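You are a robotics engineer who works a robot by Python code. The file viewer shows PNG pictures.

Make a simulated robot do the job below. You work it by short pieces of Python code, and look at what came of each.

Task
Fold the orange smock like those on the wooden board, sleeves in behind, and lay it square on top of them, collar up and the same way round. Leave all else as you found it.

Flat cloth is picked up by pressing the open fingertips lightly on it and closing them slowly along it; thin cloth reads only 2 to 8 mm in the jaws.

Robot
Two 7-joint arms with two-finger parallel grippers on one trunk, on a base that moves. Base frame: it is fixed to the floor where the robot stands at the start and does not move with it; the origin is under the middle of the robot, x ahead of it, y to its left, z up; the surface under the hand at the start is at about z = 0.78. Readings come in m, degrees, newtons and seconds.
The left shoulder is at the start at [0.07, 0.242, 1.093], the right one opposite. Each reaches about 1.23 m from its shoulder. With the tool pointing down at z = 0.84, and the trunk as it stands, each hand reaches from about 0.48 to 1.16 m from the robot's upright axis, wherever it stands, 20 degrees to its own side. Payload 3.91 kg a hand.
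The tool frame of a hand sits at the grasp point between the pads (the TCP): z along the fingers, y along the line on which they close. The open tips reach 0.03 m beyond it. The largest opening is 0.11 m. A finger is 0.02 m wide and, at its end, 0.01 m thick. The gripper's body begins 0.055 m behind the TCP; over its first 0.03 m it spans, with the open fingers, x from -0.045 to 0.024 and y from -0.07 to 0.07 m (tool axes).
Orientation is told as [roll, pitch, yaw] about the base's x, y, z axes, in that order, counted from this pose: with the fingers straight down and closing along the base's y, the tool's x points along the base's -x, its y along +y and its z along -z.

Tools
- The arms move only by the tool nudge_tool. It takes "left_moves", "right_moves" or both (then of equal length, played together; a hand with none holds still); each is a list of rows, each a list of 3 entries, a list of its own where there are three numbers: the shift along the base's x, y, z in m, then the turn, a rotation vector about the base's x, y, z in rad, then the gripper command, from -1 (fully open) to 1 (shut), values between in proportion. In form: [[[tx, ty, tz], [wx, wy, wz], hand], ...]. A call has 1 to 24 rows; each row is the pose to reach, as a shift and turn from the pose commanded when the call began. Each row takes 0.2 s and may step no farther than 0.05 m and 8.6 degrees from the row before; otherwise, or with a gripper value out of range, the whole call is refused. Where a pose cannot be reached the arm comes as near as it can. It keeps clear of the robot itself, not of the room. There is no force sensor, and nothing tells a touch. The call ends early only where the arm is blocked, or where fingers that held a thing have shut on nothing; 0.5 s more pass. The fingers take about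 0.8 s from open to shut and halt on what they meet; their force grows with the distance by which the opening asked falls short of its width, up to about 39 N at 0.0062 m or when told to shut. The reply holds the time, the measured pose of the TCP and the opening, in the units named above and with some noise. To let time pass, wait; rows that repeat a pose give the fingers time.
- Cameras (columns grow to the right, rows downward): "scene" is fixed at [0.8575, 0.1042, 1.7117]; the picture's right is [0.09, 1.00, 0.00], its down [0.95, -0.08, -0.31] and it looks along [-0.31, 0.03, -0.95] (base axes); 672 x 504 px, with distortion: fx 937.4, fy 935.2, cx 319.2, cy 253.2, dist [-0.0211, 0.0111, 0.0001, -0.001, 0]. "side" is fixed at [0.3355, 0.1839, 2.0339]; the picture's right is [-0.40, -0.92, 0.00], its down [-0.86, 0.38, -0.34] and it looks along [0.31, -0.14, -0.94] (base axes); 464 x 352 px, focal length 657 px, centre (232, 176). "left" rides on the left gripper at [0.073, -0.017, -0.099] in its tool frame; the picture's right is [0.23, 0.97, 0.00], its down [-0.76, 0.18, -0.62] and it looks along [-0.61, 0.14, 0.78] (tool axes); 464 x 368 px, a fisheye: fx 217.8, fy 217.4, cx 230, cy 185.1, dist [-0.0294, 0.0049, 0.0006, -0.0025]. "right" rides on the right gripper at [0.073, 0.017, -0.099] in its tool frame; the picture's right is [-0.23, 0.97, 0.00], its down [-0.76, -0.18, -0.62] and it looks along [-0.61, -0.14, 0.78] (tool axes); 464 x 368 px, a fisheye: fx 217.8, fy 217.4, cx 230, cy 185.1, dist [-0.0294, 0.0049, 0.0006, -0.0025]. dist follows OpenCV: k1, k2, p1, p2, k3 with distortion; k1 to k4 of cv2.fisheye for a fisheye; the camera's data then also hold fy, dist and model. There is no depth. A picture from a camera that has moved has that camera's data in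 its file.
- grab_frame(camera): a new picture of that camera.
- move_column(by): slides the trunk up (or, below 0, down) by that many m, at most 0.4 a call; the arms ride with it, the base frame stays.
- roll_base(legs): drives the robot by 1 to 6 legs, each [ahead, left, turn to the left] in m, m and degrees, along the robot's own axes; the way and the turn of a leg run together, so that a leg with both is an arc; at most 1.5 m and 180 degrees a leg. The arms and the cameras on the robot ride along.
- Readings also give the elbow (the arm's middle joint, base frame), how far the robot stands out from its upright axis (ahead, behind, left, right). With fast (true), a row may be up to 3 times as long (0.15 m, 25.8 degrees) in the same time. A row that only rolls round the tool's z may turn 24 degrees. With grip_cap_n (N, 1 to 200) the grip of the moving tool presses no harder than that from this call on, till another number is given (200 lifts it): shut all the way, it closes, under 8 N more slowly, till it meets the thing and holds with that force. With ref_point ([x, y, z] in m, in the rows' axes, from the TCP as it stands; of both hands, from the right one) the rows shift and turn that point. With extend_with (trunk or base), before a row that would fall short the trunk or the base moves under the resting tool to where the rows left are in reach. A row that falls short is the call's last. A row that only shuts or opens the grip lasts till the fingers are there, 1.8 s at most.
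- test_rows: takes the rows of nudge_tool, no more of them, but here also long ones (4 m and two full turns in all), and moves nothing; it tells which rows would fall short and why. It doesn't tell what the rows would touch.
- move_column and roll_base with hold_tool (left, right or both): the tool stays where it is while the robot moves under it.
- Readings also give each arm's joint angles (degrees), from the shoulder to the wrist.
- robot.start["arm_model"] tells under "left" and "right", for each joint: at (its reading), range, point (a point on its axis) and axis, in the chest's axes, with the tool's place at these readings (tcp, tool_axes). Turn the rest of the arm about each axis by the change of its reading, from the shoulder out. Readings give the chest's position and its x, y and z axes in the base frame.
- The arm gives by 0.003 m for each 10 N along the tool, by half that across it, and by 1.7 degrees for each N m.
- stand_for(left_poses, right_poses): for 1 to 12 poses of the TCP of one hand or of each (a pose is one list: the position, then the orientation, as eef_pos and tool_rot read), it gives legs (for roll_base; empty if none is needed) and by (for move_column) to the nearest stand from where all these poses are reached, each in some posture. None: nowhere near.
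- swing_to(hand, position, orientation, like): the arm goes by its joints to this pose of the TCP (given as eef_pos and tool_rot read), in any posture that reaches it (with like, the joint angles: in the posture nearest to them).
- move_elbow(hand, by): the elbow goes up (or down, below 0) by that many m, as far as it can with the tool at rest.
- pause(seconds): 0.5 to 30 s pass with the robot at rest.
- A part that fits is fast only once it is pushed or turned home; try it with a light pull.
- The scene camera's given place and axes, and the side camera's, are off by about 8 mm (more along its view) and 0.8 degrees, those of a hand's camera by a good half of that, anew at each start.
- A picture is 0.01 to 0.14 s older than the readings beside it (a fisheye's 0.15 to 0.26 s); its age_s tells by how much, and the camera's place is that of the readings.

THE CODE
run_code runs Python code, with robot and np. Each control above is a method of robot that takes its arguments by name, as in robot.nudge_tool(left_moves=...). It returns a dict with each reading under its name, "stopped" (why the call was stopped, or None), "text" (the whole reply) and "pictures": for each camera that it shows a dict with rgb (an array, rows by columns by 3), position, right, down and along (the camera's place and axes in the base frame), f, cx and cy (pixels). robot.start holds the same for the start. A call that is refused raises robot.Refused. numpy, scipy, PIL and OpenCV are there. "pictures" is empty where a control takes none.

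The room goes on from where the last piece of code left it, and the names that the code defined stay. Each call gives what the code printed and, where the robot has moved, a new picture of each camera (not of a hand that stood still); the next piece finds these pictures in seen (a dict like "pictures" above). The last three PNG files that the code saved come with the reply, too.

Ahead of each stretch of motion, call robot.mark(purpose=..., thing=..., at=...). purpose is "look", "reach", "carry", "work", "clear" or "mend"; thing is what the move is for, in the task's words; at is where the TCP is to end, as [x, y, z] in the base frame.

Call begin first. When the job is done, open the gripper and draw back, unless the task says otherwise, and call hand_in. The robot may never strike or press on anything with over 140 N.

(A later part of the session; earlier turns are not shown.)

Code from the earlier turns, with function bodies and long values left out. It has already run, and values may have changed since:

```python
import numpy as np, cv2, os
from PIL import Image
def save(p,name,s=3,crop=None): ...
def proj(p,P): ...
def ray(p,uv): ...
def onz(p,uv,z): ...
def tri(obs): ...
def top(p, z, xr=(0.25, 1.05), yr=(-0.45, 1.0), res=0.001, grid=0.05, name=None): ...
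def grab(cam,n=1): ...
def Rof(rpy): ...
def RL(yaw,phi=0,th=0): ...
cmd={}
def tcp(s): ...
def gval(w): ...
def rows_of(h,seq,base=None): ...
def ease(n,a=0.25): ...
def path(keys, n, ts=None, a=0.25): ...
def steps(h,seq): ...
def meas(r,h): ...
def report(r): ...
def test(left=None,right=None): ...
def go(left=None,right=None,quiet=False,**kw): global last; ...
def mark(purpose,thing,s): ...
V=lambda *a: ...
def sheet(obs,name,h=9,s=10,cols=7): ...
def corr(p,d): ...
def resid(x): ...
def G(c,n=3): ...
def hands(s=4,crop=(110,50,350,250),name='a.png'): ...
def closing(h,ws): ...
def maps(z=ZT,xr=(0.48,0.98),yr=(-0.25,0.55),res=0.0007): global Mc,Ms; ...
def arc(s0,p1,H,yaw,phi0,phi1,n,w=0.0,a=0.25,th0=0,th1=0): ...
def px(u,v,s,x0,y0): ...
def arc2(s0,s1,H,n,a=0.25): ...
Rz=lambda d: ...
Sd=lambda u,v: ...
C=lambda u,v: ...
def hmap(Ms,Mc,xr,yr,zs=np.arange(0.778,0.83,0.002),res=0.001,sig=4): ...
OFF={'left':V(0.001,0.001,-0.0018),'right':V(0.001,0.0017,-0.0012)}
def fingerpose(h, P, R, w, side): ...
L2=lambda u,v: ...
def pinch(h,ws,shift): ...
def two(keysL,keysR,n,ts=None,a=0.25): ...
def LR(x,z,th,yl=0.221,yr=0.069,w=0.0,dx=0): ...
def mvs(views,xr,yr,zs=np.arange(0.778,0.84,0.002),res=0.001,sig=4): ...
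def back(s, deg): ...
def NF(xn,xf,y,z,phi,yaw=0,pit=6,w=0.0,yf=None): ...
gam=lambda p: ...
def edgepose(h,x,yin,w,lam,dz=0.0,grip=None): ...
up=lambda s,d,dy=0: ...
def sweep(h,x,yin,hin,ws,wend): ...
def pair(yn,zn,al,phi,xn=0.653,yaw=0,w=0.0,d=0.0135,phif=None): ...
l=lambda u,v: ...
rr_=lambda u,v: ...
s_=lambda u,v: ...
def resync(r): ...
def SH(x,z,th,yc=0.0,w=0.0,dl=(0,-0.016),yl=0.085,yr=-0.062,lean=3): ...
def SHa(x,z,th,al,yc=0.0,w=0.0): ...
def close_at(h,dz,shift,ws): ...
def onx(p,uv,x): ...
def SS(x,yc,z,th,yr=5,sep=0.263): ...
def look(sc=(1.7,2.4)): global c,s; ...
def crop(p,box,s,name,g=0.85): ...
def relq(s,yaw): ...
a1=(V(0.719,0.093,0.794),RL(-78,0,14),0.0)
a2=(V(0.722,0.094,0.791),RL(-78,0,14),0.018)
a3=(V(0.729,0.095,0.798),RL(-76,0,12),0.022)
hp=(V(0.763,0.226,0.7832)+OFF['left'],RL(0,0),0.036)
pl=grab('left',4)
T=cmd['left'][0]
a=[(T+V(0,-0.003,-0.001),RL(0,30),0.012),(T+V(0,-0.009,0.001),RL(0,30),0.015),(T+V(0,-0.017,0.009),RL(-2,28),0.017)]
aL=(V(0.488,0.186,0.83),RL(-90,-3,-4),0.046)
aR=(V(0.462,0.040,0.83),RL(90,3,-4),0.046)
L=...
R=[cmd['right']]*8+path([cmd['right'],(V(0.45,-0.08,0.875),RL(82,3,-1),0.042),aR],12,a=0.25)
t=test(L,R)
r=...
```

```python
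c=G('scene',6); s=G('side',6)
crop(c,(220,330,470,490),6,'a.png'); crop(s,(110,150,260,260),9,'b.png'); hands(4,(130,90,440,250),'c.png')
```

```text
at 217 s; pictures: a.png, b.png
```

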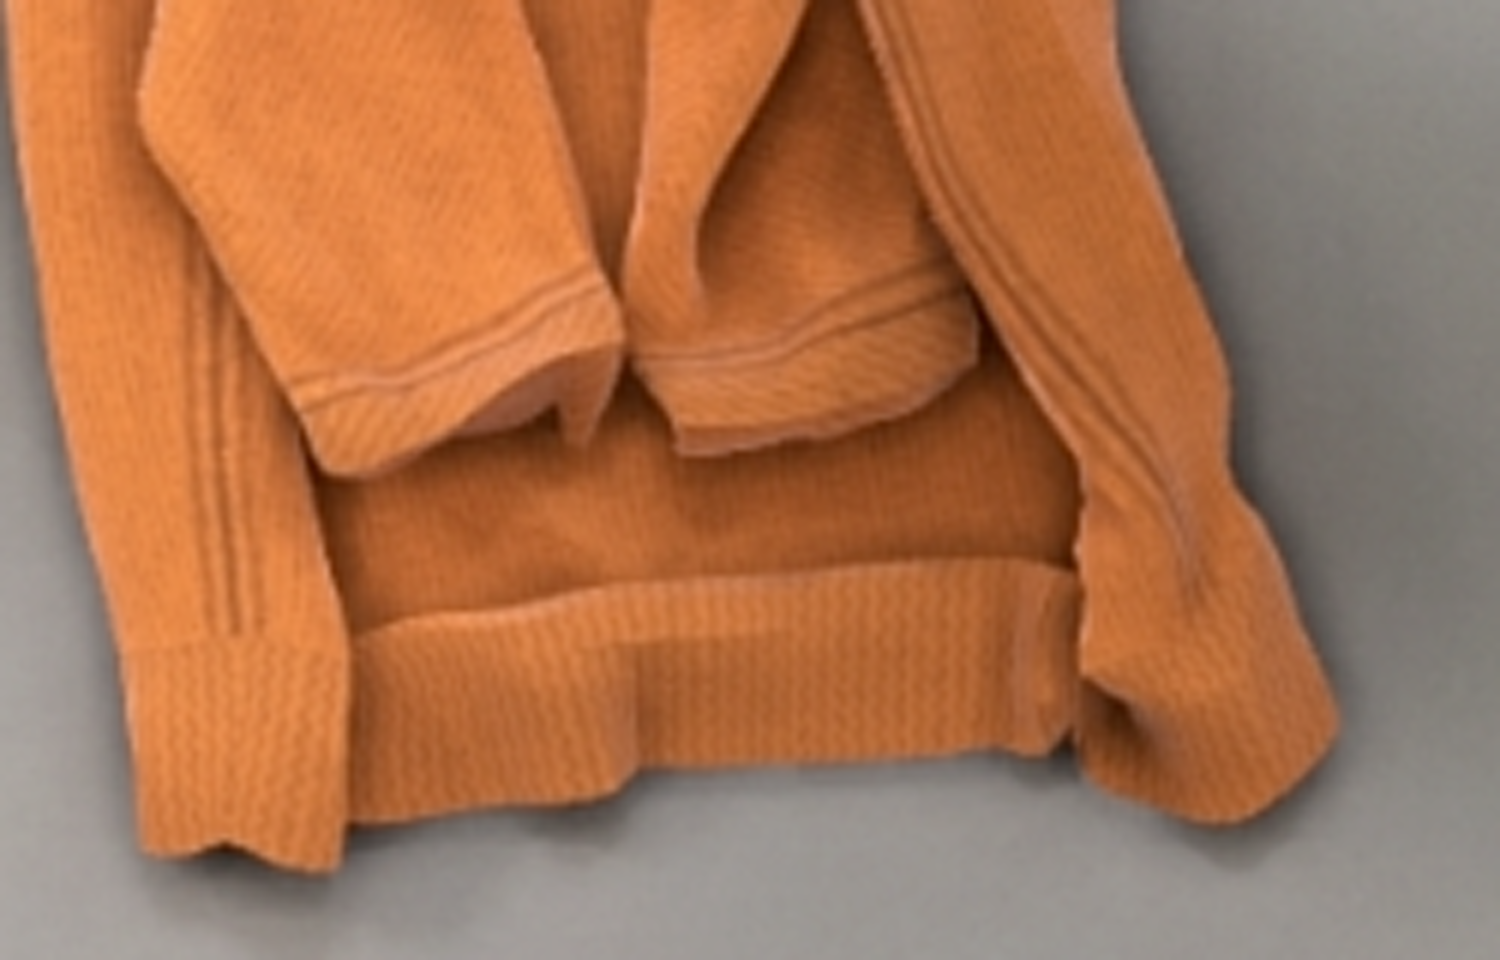

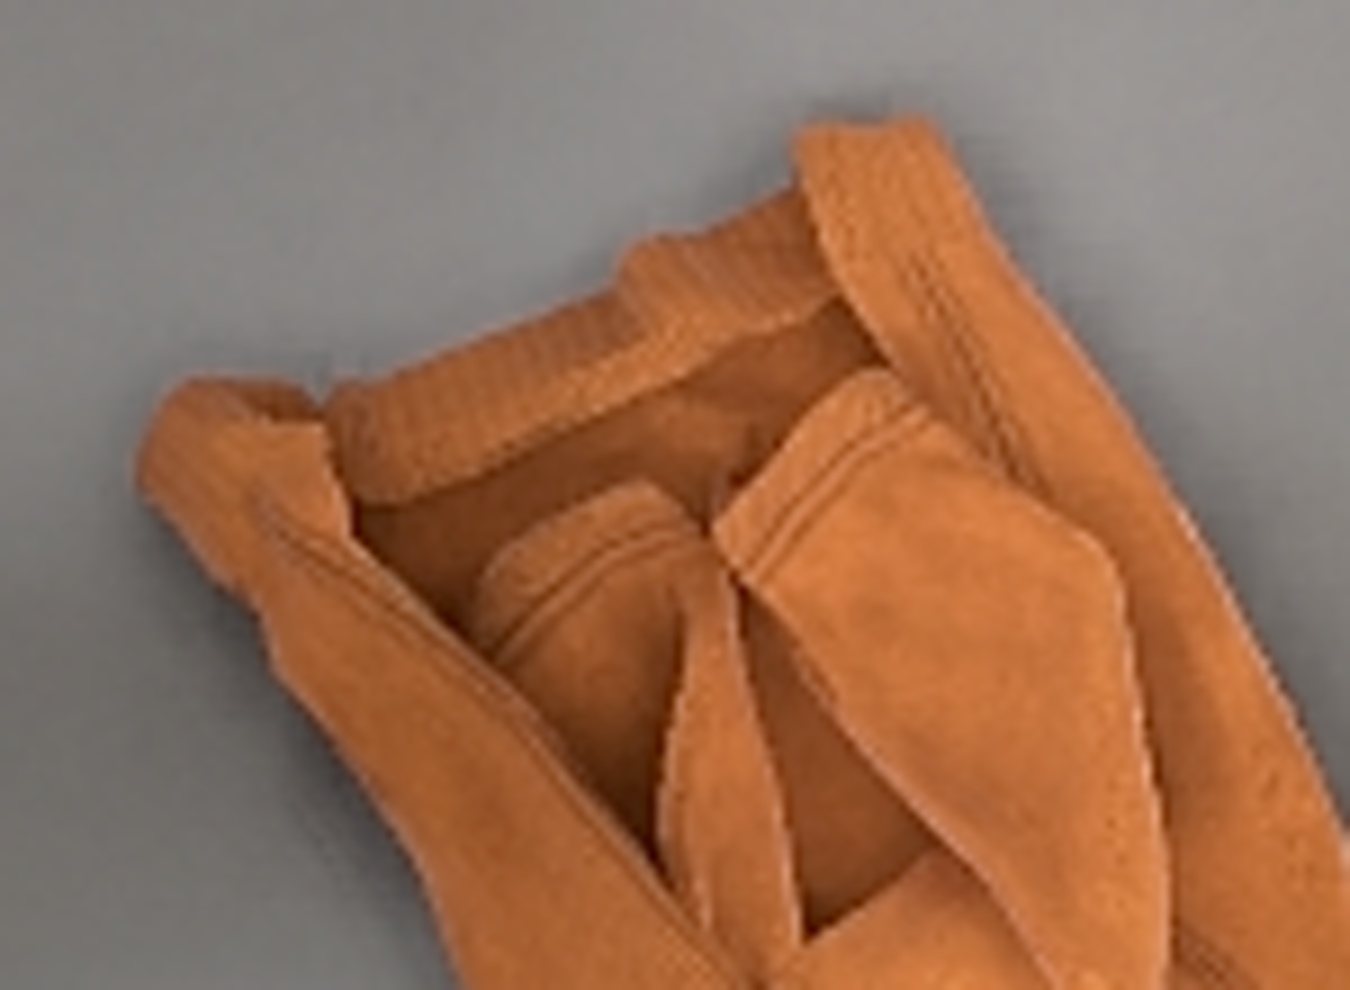

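```python
O=OFF['left']
p1=(V(0.760,0.206,0.7835)+O,RL(-78,0),0.020)
L=path([cmd['left'],(V(0.60,0.197,0.865),RL(-86,-1),0.034),(V(0.745,0.208,0.838),RL(-79,0),0.020),p1],14,ts=[0,3.3,7.5,11],a=0.2)
p2=(V(0.762,0.163,0.7840)+O,RL(-88,0),0.020)
L+=path([p1,p2],6,a=0.3)
print(steps('left',L))
mark('mend','left hem corner of the orange smock',L[-1]); r=go(L,None)
maps(0.785,(0.34,0.88),(-0.2,0.45)); pl=grab('left',4); crop(pl,(60,10,350,210),5,'c.png');
```

```text
(np.float64(0.0401), np.float64(2.17))
t 221.4 stopped None out [0.82, 0.27, 0.64, 0.51] chest [0.0125, 0.0018, 1.2729]
left tip [0.762  0.1637 0.7845] err mm [-1.  -0.3  2.3] rot err [-0.2  0.1 -0.3] w 0.0202 elbow [0.524, 0.538, 1.253] q [89.7, 36.5, -118.6, 98.6, 84.5, -61.3, -24.6]
right tip [0.4608 0.0391 0.8313] err mm [-1.2 -0.9  1.3] rot err [ 0.1  0.3 -0.2] w 0.0456 elbow [0.579, -0.423, 1.226] q [86.5, 22.9, -116.3, 130.6, 63.2, -70.4, 23.7]
at 221 s; pictures: scene, left, side, a.png, b.png, c.png
```

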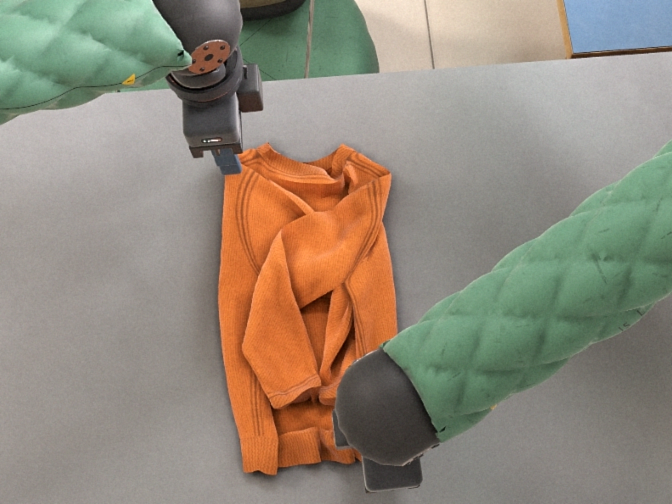

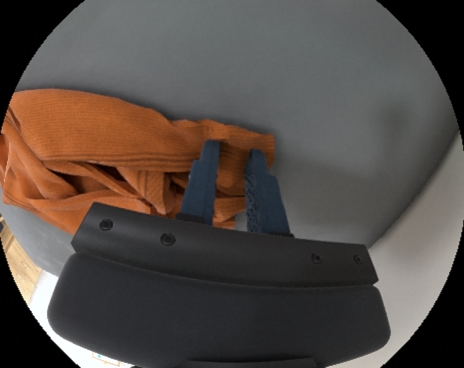

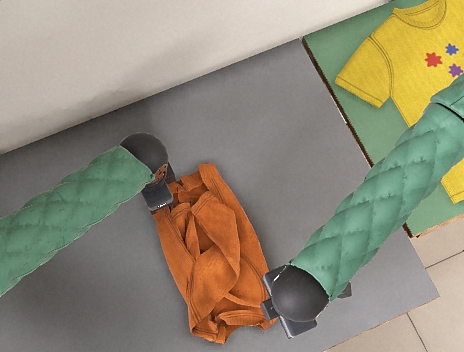

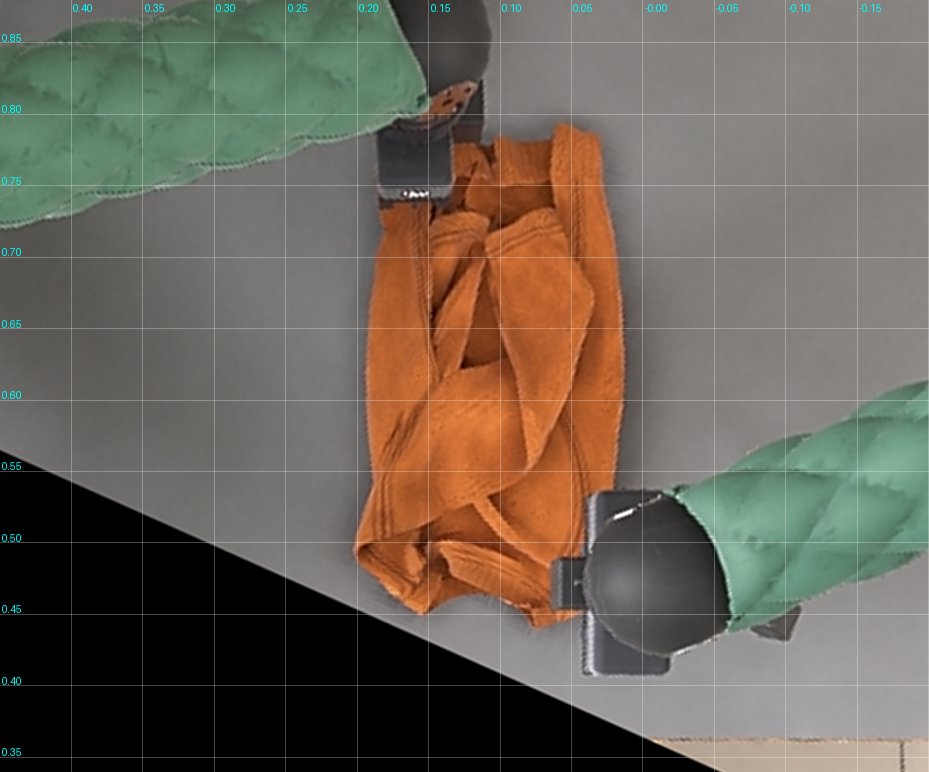

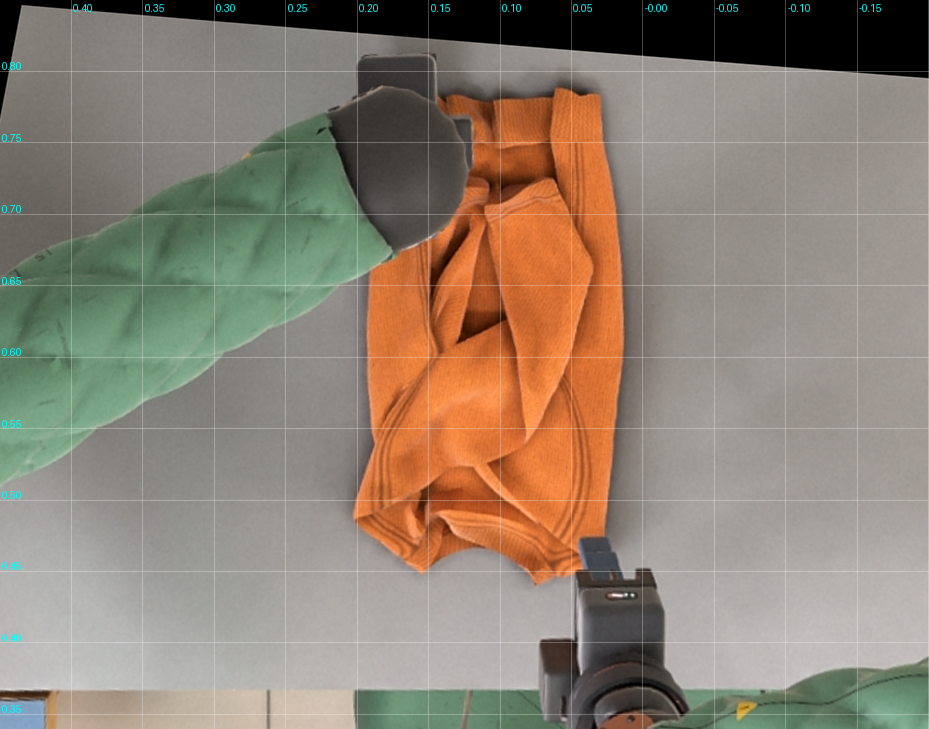

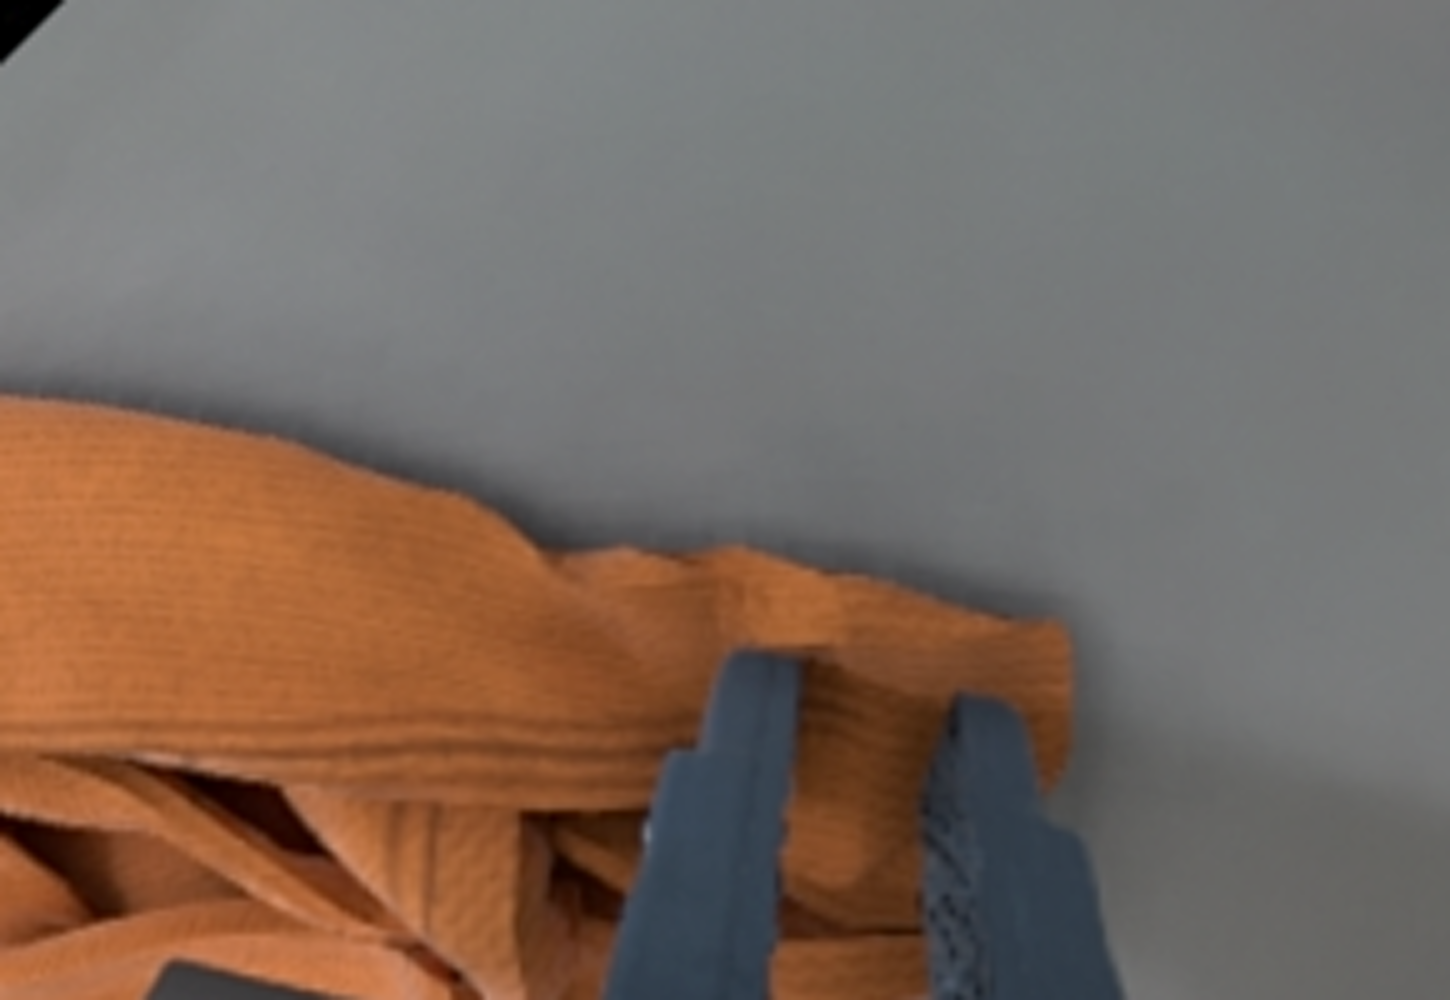

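```python
p3=(V(0.763,0.171,0.7830)+O,RL(-88,0),0.020)
L=path([cmd['left'],p3],2,a=0.4)+path([p3,(V(0.76,0.174,0.815),RL(-88,0),0.024),(V(0.725,0.178,0.845),RL(-89,-1),0.03)],5,a=0.3)
mark('clear','left hem corner of the orange smock',L[-1]); r=go(L,None)
maps(0.785,(0.34,0.88),(-0.2,0.45)); pl=grab('left',4); crop(pl,(60,10,400,230),4,'c.png');
```

```text
t 223.2 stopped None out [0.78, 0.27, 0.68, 0.51] chest [0.0124, 0.0019, 1.2727]
left tip [0.7241 0.1773 0.8469] err mm [-0.9 -0.7  1.9] rot err [-0.1 -0.1 -0.2] w 0.0291 elbow [0.495, 0.578, 1.286] q [94.0, 41.8, -117.6, 107.4, 85.0, -64.1, -23.1]
right tip [0.461  0.0388 0.8313] err mm [-1.  -1.2  1.3] rot err [ 0.1  0.3 -0.2] w 0.0456 elbow [0.579, -0.423, 1.226] q [86.5, 23.0, -116.3, 130.6, 63.3, -70.3, 23.7]
at 223 s; pictures: scene, left, side, a.png, b.png, c.png
```

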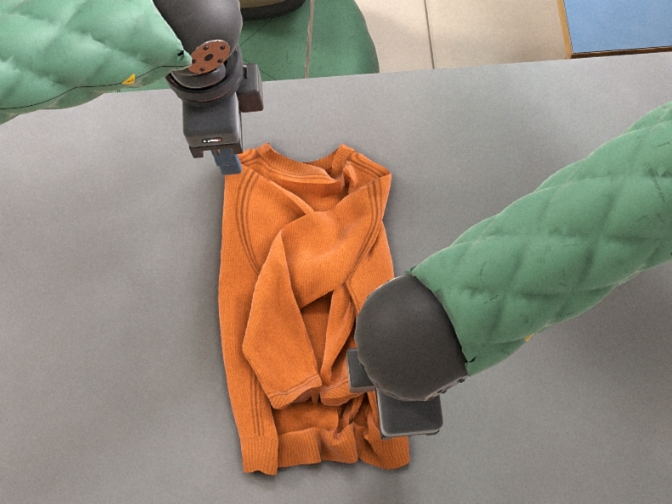

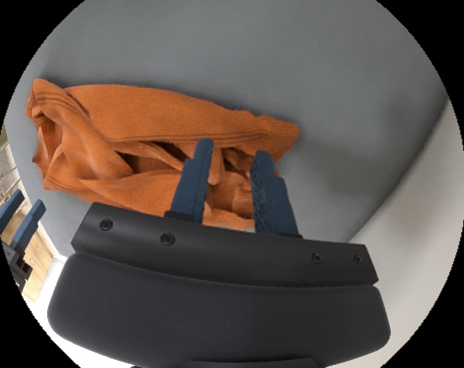

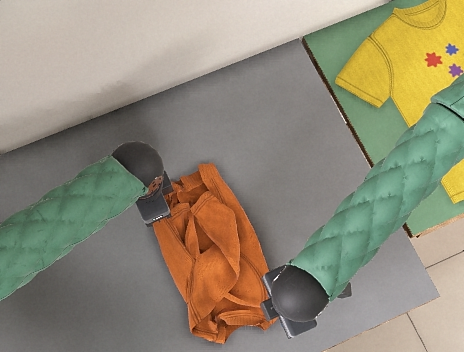

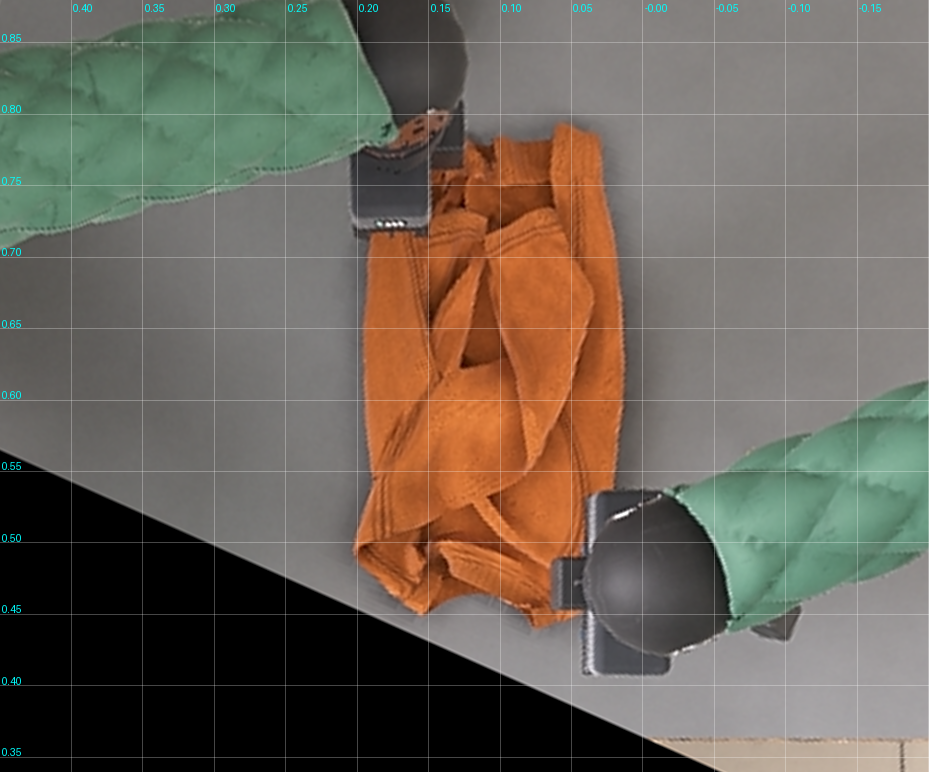

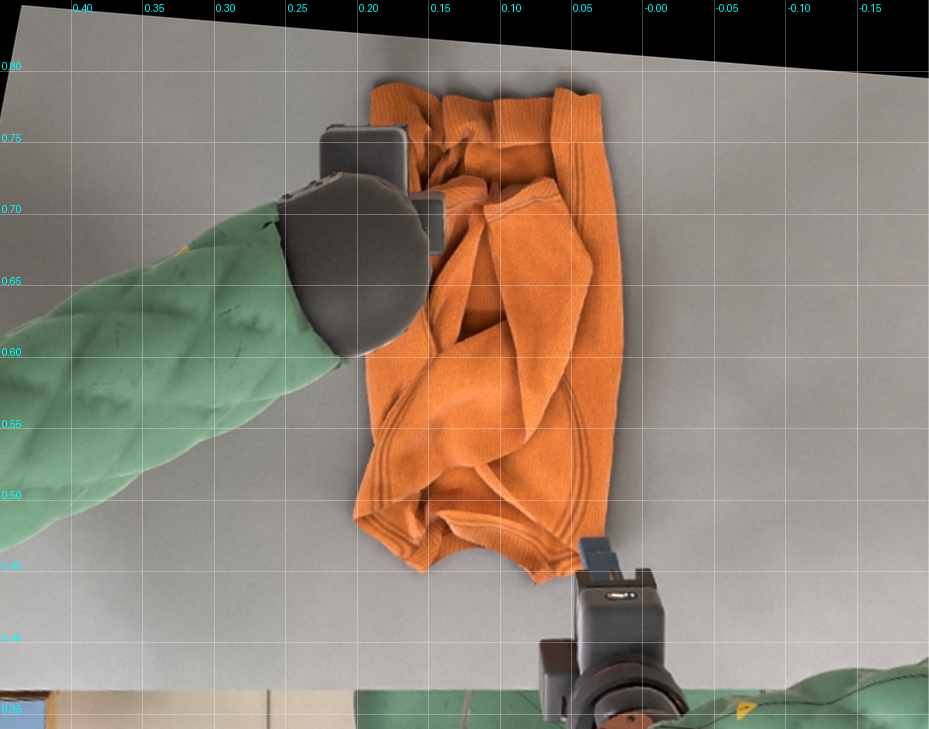

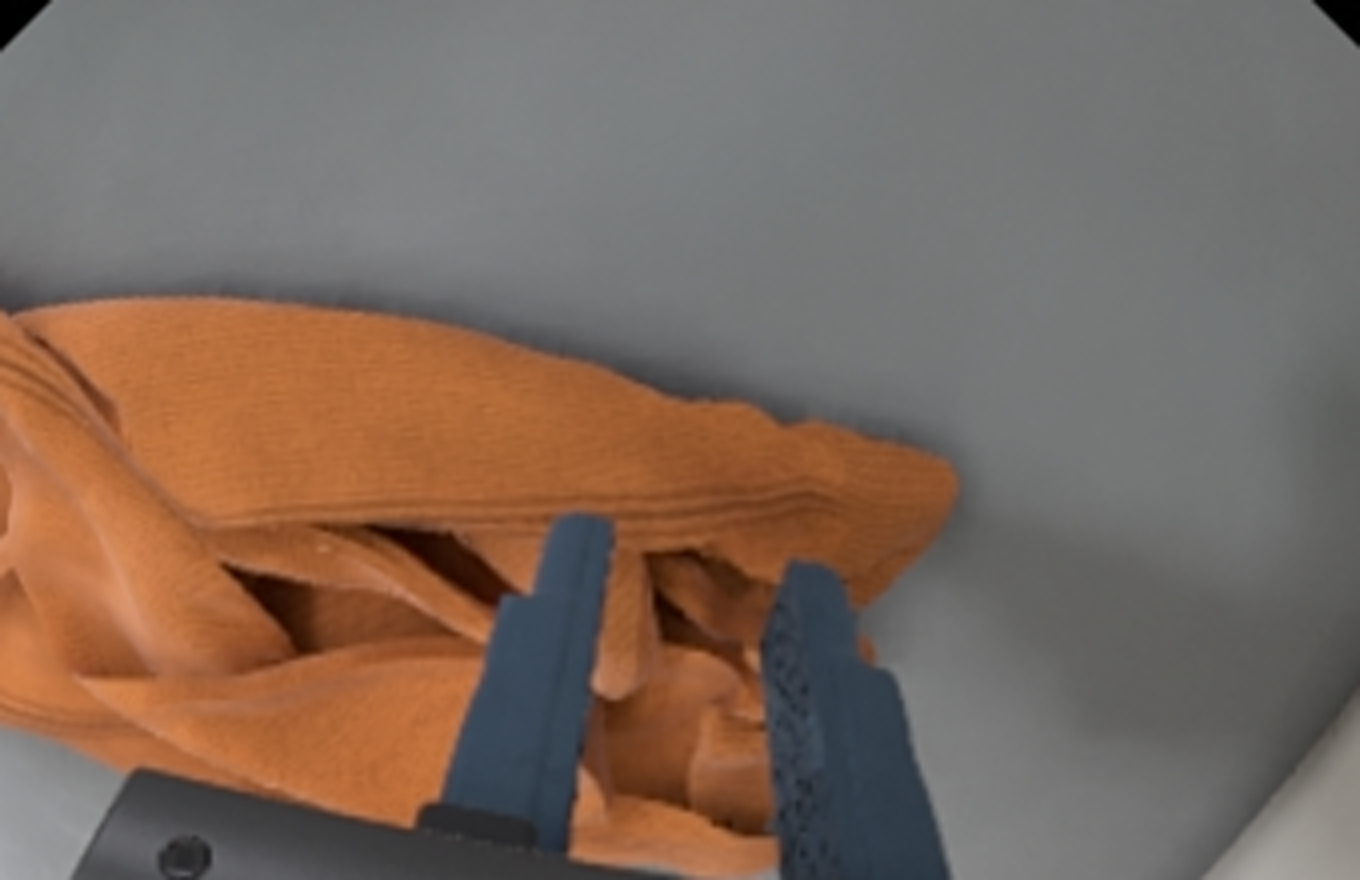

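```python
YAW={'left':-90,'right':90}; PH={'left':-3,'right':3}
def xpose(h,xin,y,hin,w,sg,dz=0.0,grip=None,lam=None):
    if lam is None: lam=np.degrees(np.arcsin(max(hin-0.0008,0)/(w+0.010)))
    l=np.radians(lam); zout=0.7813+0.010*np.sin(l)+dz
    T=V(xin+sg*w/2*np.cos(l),y,zout+w/2*np.sin(l))
    return (T+OFF[h],RL(YAW[h],PH[h],sg*lam),w if grip is None else grip)
gL=xpose('left',0.507,0.186,0.004,0.052,-1); gR=xpose('right',0.478,0.040,0.004,0.048,-1)
print(gL[0],gR[0])
L=path([cmd['left'],(V(0.60,0.184,0.865),RL(-90,-2,-1),0.042),up(gL,0.032)],10,a=0.25)
R=[cmd['right']]*6+path([cmd['right'],up(gR,0.032)],4)
mark('reach','shoulders of the orange smock',L[-1]); r=go(L,R)
pl=grab('left',4); pr=grab('right',4)
def ovl(p,pts,box,s):
    im=crop(p,box,s,None).copy()
    for P in pts:
        uv=proj(p,np.array(P)); q=((uv-np.array(box[:2])+0.5)*s).astype(np.int32)
        cv2.polylines(im,[q],True,(0,255,255),1)
    return im
def feet(h,s_):
    T,R_,w=s_; T=T-OFF[h]; out=[]
    for sd in (-1,1):
        out.append([T+R_.apply([a,sd*(w/2+b),0]) for a,b in [(-.01,0),(.01,0),(.01,.01),(-.01,.01)]])
    return out
Image.fromarray(np.hstack([ovl(pl,feet('left',gL),(140,60,340,230),4),ovl(pr,feet('right',gR),(140,60,340,230),4)])).save('c.png')
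```

```text
[0.48203465 0.187      0.78135806] [0.45503656 0.0417     0.78197586]
t 225.7 stopped None out [0.68, 0.27, 0.74, 0.51] chest [0.011, 0.0025, 1.2713]
left tip [0.4813 0.1864 0.8155] err mm [-0.7 -0.6  2.1] rot err [-0.2  0.1 -0. ] w 0.0511 elbow [0.428, 0.649, 1.252] q [90.2, 51.9, -124.8, 136.4, 59.7, -63.7, 1.4]
right tip [0.4545 0.0407 0.8152] err mm [-0.5 -1.   1.2] rot err [ 0.1  0.1 -0.2] w 0.0487 elbow [0.579, -0.42, 1.2121] q [85.2, 22.6, -117.0, 129.9, 62.3, -69.9, 23.8]
at 226 s; pictures: scene, right, left, side, c.png
```

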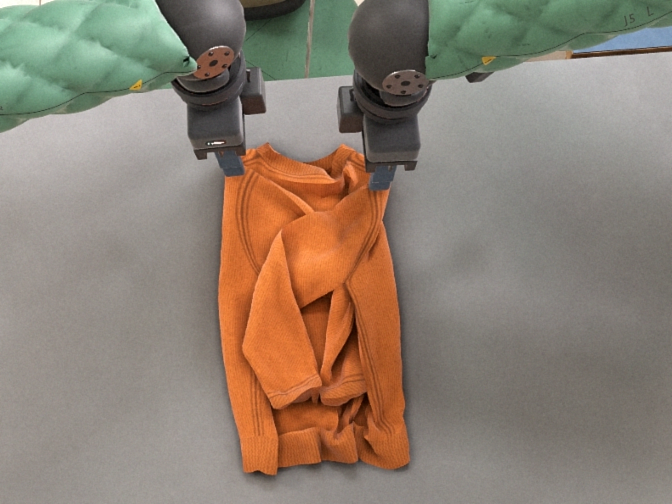

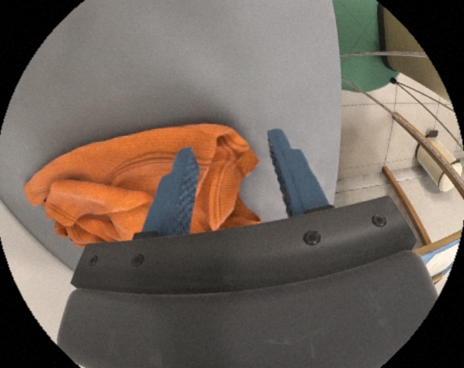

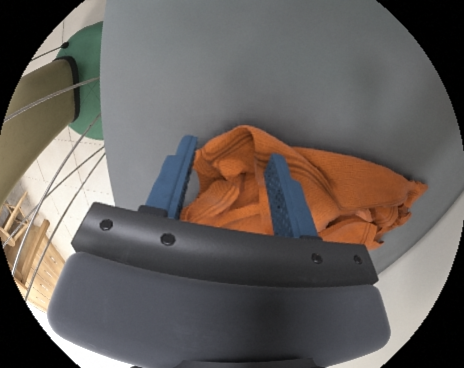

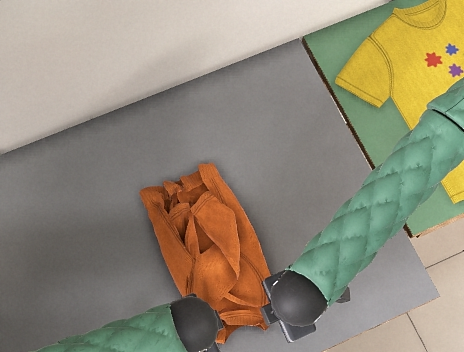

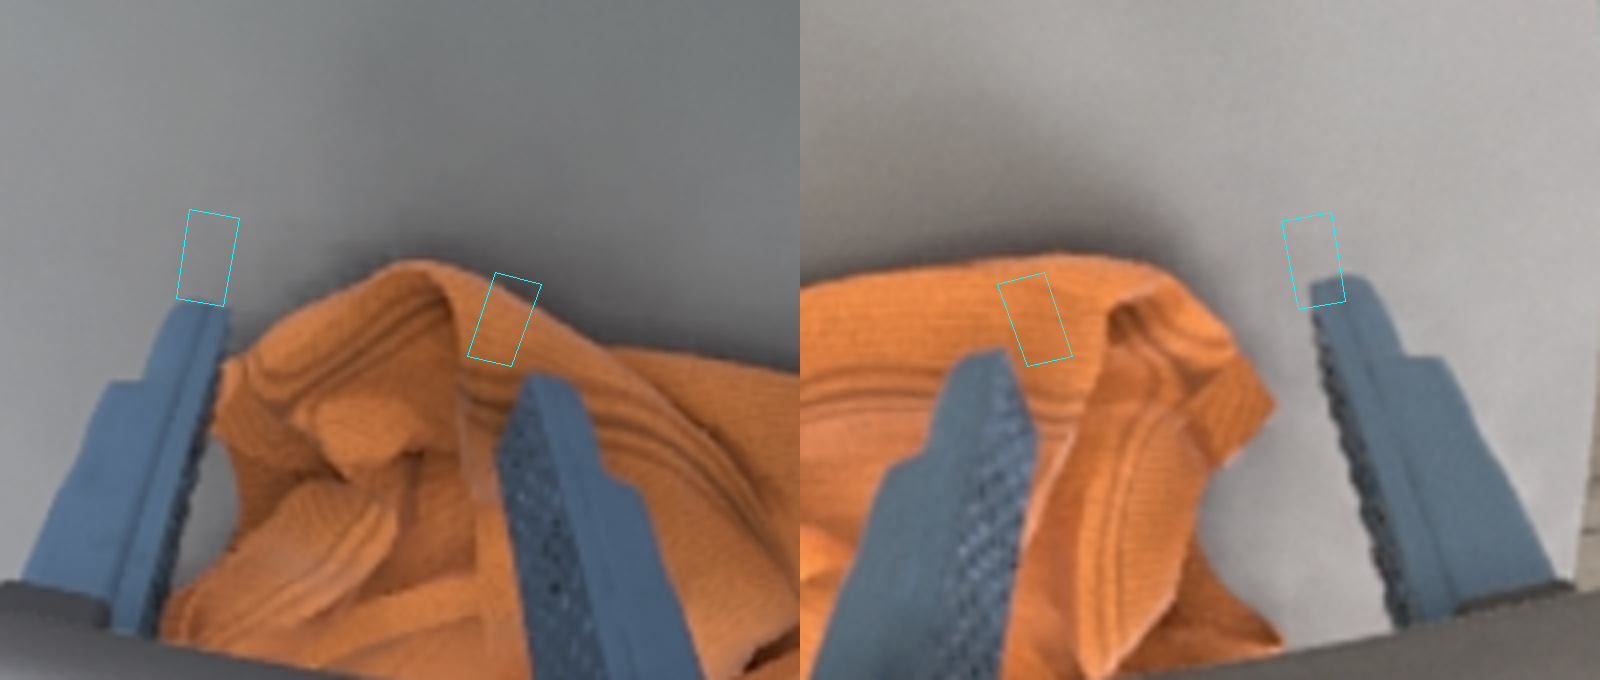

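```python
def xsweep(h,xin,y,hin,ws,sg,wend=0.008):
    out=[xpose(h,xin,y,hin,w,sg,-0.0004) for w in ws]
    return out+[xpose(h,xin,y,hin,wend,sg,-0.0002,grip=0.0)]
gL=xpose('left',0.507,0.181,0.0042,0.056,-1); gR=xpose('right',0.478,0.041,0.004,0.046,-1)
L=path([cmd['left'],gL],4)+xsweep('left',0.507,0.181,0.0042,[0.048,0.040,0.032,0.025,0.018,0.011],-1)
R=path([cmd['right'],gR],4)+xsweep('right',0.478,0.041,0.004,[0.040,0.034,0.028,0.022,0.016,0.010],-1)
L+=[up(L[-1],0.0006)]; R+=[up(R[-1],0.0006)]
print(steps('left',L),steps('right',R)); t=test(L,R); print(t)
if 'every row' in t:
    mark('reach','shoulders of the orange smock',L[-1]); r=go(L,R)
c=G('scene',4); crop(c,(170,100,450,260),5,'a.png'); hands(4,(140,80,340,240),'c.png')
```

```text
(np.float64(0.01), np.float64(2.34)) (np.float64(0.0099), np.float64(2.14))
every row is in reach
t 228.4 stopped None out [0.68, 0.27, 0.74, 0.5] chest [0.0108, 0.0026, 1.2731]
left tip [0.503  0.181  0.7847] err mm [-1.1 -1.   2.2] rot err [ 0.  -0.2 -0.1] w 0.0031 elbow [0.436, 0.64, 1.226] q [85.8, 50.4, -125.0, 134.8, 46.2, -64.0, 6.9]
right tip [0.4737 0.0414 0.7844] err mm [-1.4 -1.3  1.4] rot err [-0.1  0.1 -0.2] w 0.002 elbow [0.58, -0.409, 1.194] q [83.1, 21.3, -119.7, 128.2, 52.1, -71.5, 27.2]
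at 228 s; pictures: scene, right, left, side, a.png, c.png
```

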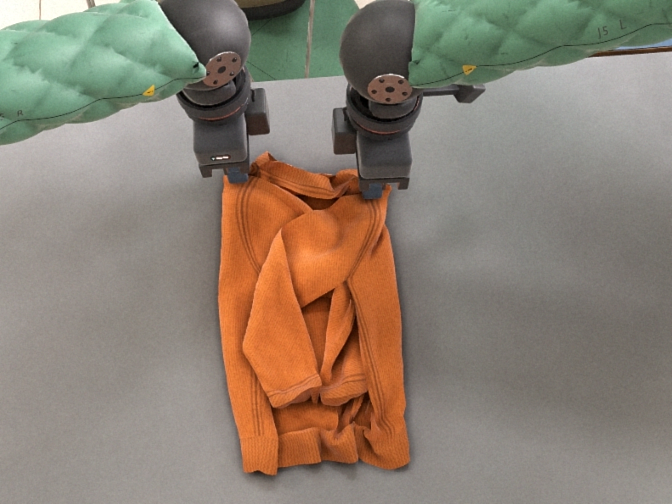

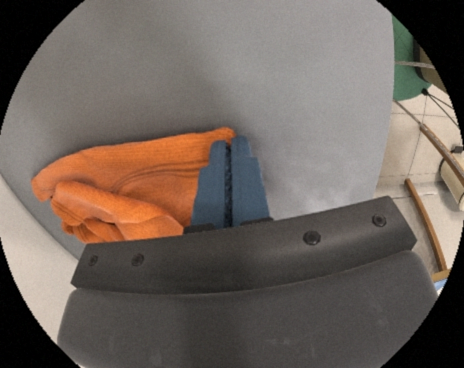

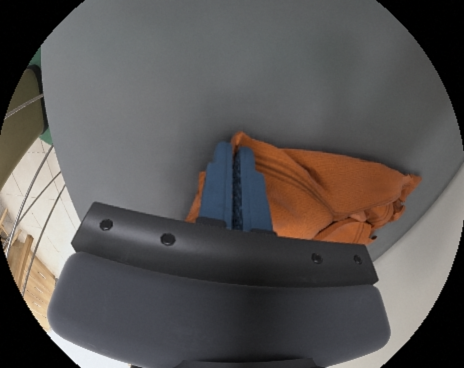

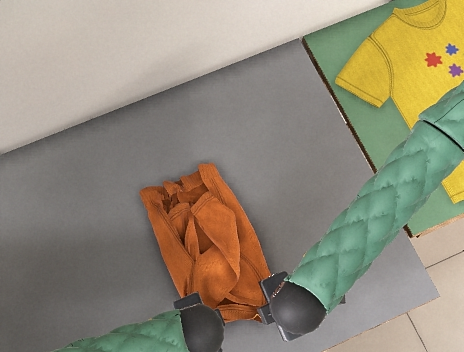

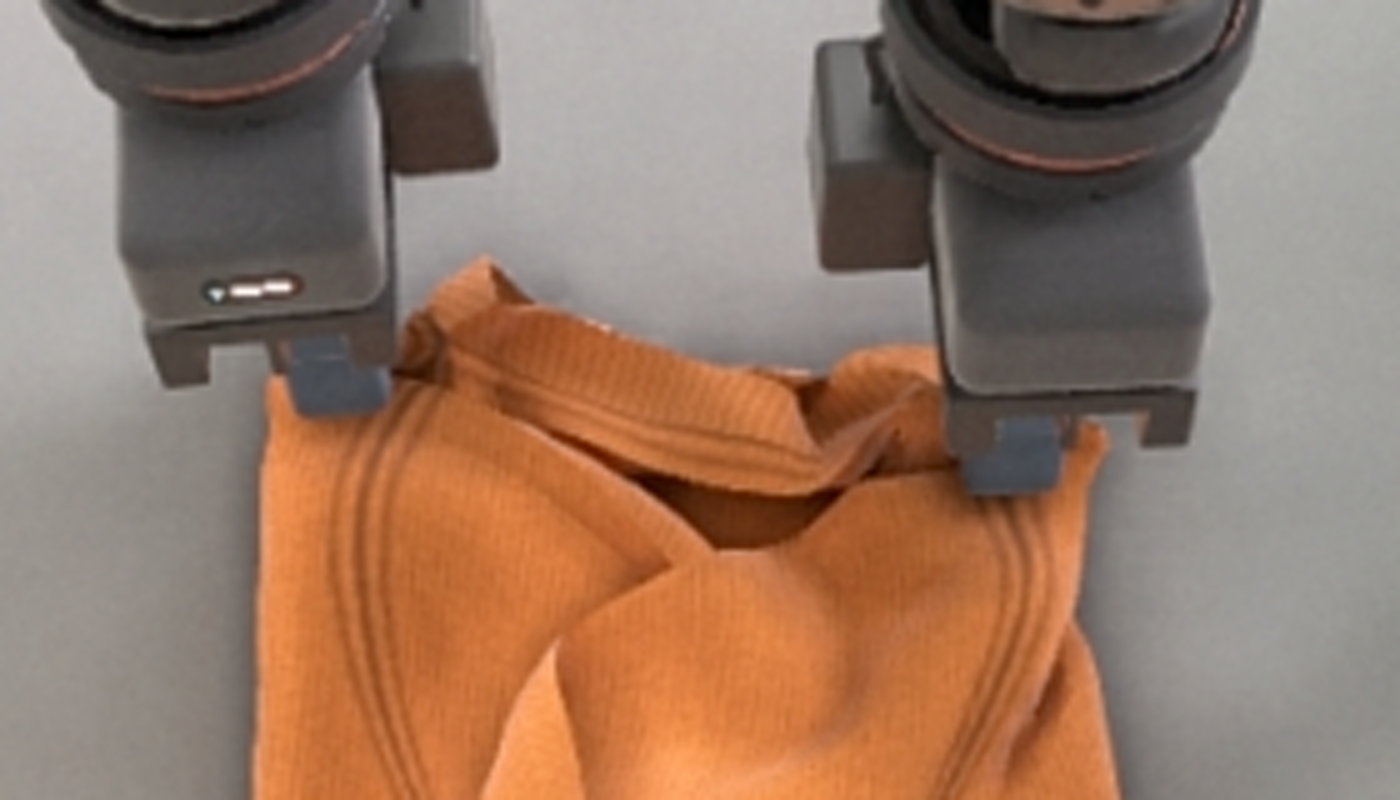

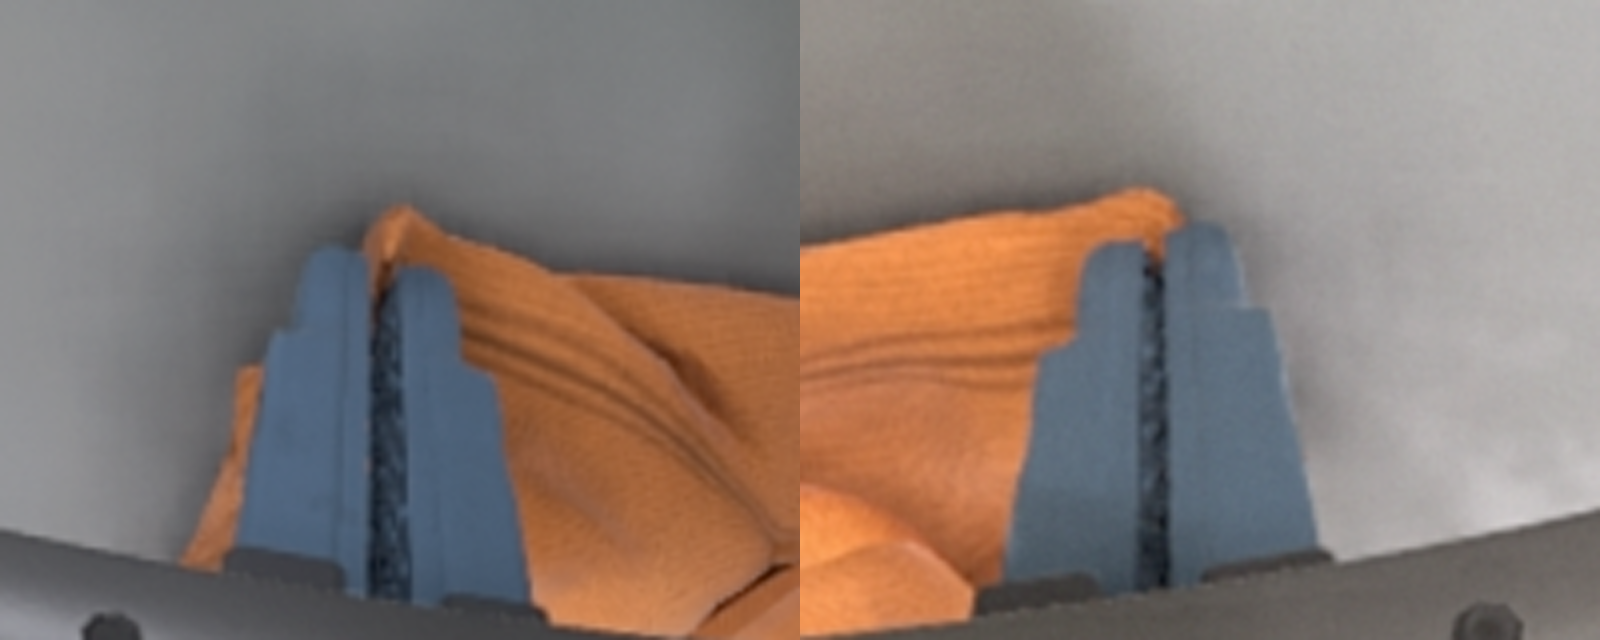

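```python
kL=[(V(0.492,0.182,0.815),RL(-90,-3,-14),0.0),(V(0.508,0.183,0.858),RL(-90,-3,-10),0.0)]
kR=[(V(0.476,0.041,0.815),RL(90,3,-14),0.0),(V(0.498,0.039,0.860),RL(90,3,-10),0.0)]
L,R=two(kL,kR,6,a=0.3); t=test(L,R); print(t)
if 'every row' in t:
    mark('work','collar half of the orange smock',L[-1]); r=go(L,R)
c=G('scene',4); crop(c,(150,60,470,330),4,'a.png'); hands(4,(120,50,360,250),'c.png'); s=G('side',4); crop(s,(110,140,330,352),5,'b.png');
```

```text
every row is in reach
t 230.8 stopped None out [0.67, 0.27, 0.75, 0.52] chest [0.0111, 0.0025, 1.2735]
left tip [0.5066 0.1822 0.86  ] err mm [-1.4 -0.8  2. ] rot err [-0.2 -0.2 -0.2] w 0.0031 elbow [0.423, 0.654, 1.273] q [93.0, 52.7, -122.8, 138.9, 55.7, -66.3, 3.8]
right tip [0.4974 0.0381 0.8614] err mm [-0.6 -0.9  1.4] rot err [ 0.1  0.1 -0.1] w 0.002 elbow [0.578, -0.429, 1.252] q [89.3, 23.7, -115.2, 130.7, 60.9, -72.3, 23.5]
at 231 s; pictures: scene, right, left, side, a.png, c.png, b.png
```

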